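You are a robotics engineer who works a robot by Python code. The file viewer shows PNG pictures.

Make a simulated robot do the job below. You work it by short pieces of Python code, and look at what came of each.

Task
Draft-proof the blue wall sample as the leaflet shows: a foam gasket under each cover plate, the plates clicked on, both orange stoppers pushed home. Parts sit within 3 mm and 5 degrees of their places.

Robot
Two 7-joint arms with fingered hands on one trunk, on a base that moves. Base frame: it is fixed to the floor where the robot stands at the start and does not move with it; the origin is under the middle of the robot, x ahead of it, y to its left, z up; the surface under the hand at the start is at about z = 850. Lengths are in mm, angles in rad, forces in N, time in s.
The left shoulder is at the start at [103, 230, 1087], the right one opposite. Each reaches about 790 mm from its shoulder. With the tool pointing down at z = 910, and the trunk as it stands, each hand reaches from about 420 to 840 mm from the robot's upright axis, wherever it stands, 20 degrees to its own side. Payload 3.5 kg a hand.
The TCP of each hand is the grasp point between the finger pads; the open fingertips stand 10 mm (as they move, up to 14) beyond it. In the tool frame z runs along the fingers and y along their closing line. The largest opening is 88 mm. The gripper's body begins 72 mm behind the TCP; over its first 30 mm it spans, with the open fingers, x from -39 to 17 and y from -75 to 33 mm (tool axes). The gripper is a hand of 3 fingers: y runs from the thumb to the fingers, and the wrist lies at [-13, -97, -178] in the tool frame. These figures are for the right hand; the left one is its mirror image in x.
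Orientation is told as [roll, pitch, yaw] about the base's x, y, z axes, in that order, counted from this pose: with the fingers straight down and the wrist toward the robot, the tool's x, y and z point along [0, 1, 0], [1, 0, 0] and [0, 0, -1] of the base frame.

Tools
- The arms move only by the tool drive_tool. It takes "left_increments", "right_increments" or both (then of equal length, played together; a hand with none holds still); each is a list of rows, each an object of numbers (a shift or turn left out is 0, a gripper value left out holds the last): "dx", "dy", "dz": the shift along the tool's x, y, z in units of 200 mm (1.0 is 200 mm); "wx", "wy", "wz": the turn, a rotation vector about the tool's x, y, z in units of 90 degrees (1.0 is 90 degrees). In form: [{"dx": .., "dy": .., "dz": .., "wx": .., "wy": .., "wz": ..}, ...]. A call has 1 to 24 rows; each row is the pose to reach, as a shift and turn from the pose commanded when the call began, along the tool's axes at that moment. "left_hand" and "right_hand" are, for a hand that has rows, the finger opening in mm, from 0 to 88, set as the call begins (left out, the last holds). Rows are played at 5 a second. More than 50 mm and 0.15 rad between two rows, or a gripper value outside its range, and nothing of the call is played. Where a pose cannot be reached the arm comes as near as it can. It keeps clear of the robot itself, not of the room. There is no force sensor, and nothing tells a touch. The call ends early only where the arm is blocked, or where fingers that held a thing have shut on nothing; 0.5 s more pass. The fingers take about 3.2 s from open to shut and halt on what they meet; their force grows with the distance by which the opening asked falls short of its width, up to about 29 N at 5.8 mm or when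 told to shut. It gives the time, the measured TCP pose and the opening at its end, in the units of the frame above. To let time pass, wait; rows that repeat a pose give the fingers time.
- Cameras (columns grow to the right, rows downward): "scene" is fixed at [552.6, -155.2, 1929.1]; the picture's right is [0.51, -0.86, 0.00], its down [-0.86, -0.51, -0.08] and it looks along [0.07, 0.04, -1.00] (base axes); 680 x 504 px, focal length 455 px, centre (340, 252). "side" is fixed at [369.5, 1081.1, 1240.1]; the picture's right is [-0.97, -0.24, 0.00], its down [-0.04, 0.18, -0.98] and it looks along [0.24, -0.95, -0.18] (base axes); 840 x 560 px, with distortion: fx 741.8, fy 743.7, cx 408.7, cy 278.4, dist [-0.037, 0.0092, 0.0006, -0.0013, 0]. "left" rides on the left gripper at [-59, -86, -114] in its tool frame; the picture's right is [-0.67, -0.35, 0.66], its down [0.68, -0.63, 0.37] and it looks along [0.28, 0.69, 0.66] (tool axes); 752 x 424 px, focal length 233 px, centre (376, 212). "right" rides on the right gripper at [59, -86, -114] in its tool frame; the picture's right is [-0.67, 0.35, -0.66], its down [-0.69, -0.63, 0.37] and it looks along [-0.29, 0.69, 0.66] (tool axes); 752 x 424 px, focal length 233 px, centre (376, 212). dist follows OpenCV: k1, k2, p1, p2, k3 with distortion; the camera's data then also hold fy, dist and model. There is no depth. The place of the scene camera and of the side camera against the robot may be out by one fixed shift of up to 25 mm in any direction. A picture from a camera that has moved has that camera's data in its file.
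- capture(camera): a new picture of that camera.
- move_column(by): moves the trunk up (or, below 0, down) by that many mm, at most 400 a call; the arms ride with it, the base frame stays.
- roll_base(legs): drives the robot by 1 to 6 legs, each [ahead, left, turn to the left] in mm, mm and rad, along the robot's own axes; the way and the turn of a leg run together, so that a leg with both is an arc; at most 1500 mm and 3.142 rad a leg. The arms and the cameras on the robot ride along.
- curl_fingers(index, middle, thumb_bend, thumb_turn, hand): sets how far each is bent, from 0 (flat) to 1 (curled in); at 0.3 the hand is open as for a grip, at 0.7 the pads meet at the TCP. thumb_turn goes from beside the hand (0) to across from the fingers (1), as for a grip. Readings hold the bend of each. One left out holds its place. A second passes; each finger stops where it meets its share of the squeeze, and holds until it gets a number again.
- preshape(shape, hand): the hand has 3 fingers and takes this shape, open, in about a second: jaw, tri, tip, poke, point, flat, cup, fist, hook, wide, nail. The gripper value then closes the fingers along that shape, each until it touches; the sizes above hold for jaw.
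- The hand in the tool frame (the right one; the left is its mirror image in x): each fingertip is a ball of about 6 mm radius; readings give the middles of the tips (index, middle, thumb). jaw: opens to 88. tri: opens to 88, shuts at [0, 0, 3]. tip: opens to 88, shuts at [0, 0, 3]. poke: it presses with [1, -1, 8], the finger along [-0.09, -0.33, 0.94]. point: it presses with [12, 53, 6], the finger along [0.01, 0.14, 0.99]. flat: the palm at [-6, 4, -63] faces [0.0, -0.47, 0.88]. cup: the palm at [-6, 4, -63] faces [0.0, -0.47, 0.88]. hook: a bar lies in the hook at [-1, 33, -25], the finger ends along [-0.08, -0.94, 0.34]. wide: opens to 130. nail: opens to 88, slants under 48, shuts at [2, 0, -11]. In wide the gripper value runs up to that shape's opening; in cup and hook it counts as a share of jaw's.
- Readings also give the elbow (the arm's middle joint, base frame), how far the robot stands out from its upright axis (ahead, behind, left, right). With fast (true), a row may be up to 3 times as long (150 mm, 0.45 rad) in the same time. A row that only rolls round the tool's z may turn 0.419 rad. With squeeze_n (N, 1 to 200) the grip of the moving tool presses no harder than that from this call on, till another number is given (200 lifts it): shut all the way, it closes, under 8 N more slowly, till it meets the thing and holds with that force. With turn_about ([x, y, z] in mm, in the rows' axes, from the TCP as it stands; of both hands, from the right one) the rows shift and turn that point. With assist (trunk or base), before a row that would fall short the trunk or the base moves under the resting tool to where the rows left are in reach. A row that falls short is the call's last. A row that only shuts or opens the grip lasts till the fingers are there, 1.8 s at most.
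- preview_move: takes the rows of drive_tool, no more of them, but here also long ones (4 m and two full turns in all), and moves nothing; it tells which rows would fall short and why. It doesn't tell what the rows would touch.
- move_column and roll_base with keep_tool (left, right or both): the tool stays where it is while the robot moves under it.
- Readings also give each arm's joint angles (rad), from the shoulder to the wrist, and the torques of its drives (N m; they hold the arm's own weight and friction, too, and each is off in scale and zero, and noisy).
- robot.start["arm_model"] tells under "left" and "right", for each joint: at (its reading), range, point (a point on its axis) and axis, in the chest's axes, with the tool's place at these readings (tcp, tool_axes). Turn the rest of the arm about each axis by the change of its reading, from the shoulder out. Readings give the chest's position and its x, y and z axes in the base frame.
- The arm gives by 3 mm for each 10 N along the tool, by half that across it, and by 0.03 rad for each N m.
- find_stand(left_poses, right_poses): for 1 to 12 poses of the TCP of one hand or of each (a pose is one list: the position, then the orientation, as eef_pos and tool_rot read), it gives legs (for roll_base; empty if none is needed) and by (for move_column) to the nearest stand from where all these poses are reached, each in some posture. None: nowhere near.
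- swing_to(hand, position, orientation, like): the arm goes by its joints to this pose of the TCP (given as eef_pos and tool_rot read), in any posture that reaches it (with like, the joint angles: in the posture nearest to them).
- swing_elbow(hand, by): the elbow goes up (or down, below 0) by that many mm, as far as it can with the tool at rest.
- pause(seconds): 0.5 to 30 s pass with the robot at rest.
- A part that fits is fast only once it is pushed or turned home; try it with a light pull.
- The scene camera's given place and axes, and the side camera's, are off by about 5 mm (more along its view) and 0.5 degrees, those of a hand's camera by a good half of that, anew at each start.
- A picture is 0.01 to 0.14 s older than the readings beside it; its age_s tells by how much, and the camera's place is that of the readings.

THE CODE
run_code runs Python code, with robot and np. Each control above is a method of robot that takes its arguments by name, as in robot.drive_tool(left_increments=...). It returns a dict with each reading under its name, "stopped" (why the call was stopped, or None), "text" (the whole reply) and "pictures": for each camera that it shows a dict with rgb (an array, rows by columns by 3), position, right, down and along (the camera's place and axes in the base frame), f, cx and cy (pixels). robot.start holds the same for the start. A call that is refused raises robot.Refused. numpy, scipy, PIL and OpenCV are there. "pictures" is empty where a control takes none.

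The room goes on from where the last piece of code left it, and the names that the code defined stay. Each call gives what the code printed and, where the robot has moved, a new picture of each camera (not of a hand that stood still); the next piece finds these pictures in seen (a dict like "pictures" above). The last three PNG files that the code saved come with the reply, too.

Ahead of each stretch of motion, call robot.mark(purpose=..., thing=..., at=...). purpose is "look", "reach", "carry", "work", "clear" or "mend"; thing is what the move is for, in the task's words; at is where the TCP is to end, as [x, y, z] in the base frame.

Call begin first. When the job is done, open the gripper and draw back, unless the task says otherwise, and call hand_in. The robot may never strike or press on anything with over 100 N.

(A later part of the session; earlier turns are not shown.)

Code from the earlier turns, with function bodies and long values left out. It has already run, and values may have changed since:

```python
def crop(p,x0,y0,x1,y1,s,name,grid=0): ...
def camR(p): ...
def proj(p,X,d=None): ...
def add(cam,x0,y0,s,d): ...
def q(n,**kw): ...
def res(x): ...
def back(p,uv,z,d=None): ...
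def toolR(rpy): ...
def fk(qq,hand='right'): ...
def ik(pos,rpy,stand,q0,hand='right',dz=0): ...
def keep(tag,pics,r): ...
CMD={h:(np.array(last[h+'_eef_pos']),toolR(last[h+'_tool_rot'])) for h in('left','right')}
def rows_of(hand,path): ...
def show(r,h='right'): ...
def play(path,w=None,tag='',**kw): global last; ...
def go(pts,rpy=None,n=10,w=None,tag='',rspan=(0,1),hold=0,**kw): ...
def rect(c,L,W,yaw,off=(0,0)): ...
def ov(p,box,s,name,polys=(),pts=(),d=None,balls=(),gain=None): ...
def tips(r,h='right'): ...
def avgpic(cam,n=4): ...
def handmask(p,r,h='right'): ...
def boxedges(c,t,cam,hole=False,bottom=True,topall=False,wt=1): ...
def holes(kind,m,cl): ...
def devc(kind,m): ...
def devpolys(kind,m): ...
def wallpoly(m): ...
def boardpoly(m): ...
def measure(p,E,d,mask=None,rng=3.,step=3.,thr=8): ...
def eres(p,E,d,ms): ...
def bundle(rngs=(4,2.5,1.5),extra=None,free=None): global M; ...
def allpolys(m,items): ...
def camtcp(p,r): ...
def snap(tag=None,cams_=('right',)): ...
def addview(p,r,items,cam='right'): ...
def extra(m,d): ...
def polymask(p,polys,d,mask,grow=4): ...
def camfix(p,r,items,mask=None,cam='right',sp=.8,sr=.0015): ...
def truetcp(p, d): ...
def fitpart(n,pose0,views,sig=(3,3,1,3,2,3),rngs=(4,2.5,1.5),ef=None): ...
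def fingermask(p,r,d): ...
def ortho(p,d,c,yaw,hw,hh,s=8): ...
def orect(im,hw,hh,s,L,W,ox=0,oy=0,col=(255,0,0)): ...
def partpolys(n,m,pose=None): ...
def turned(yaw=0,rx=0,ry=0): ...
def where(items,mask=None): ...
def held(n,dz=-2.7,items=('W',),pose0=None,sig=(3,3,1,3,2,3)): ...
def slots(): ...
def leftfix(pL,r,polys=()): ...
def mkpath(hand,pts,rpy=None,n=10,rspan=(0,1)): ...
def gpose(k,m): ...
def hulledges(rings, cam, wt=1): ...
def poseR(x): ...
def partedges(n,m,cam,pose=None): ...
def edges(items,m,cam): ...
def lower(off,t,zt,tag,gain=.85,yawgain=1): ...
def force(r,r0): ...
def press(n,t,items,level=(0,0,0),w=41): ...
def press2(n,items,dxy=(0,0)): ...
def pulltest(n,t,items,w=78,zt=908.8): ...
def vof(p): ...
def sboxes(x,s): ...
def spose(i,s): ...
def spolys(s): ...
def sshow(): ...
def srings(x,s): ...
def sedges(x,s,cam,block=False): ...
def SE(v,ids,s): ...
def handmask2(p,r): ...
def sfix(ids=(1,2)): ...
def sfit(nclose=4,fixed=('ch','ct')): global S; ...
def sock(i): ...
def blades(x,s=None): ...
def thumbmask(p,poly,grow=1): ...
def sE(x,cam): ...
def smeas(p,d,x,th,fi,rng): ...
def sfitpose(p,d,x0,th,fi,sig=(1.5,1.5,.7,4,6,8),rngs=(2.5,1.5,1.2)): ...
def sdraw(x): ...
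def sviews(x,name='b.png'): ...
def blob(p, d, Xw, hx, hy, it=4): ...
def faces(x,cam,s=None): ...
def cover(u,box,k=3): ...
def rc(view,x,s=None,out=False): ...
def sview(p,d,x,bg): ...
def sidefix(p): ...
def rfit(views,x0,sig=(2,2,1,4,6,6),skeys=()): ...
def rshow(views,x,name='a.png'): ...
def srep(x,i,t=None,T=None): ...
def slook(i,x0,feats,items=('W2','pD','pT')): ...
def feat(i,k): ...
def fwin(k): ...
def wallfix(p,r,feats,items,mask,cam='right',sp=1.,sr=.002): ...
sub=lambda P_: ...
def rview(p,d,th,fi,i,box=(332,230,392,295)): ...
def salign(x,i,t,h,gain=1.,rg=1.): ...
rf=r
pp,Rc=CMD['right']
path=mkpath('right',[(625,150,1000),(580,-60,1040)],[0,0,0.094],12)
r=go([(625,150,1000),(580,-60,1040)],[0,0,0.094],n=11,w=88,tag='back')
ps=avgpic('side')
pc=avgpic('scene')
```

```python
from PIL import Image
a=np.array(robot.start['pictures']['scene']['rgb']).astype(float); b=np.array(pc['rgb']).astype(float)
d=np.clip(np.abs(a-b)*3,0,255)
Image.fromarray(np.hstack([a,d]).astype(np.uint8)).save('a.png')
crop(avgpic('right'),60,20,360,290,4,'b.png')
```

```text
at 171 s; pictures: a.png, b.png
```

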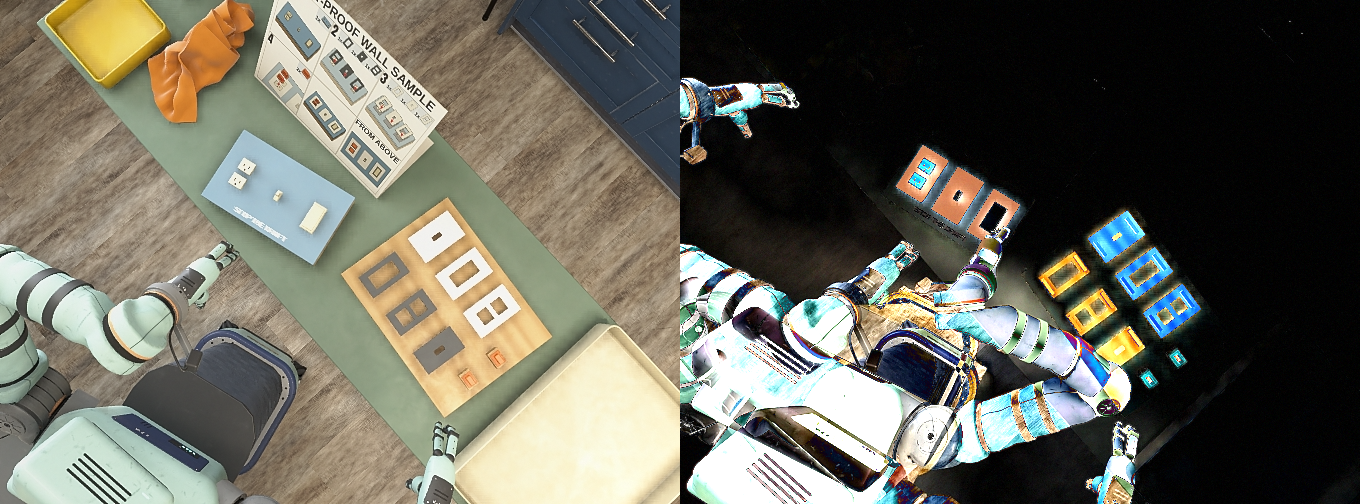

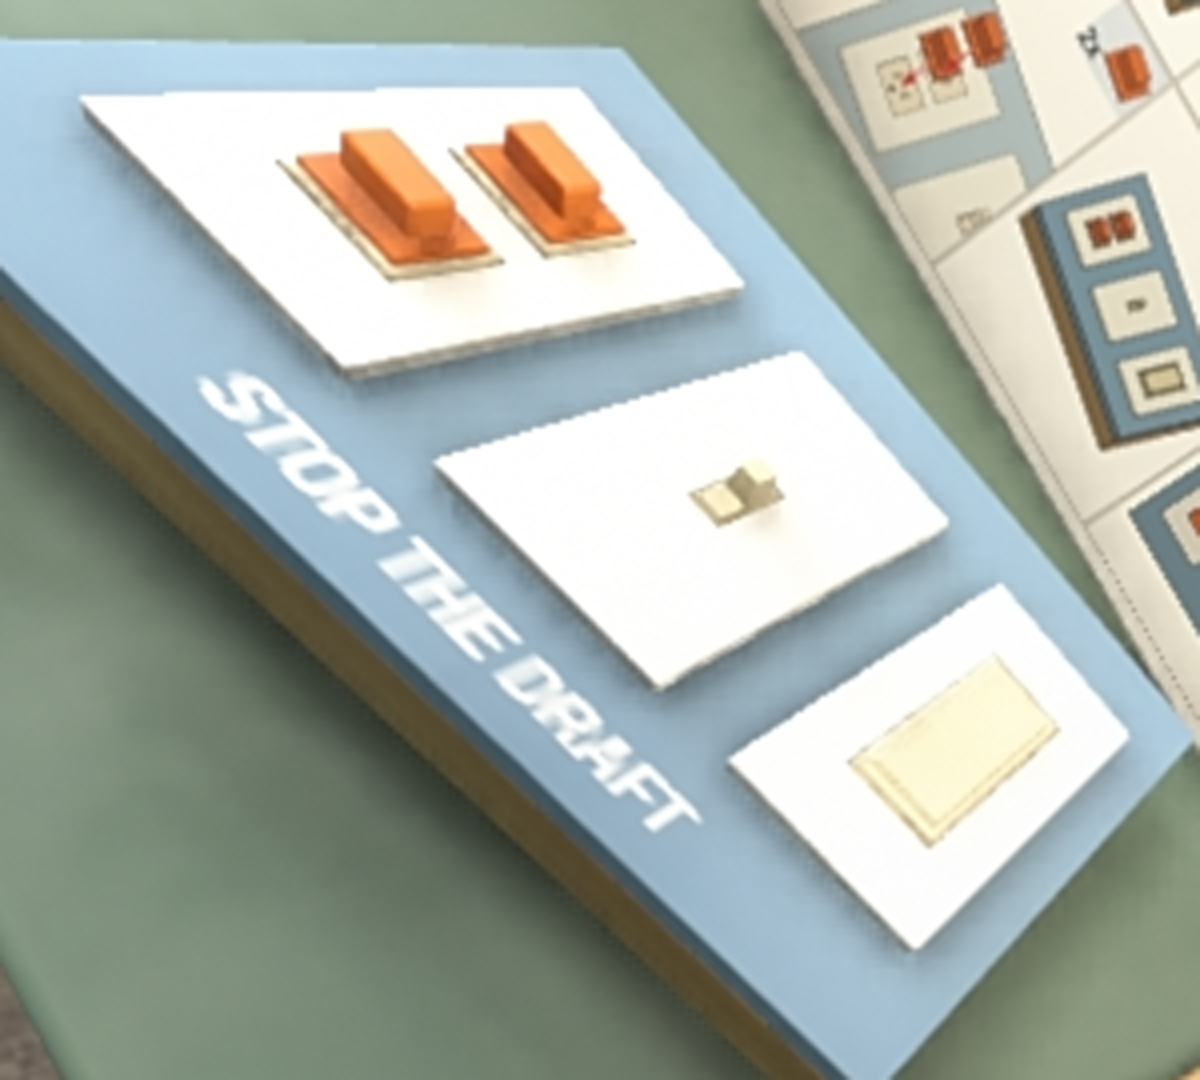

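Request:
hand_in()

```text
Handed in.
```

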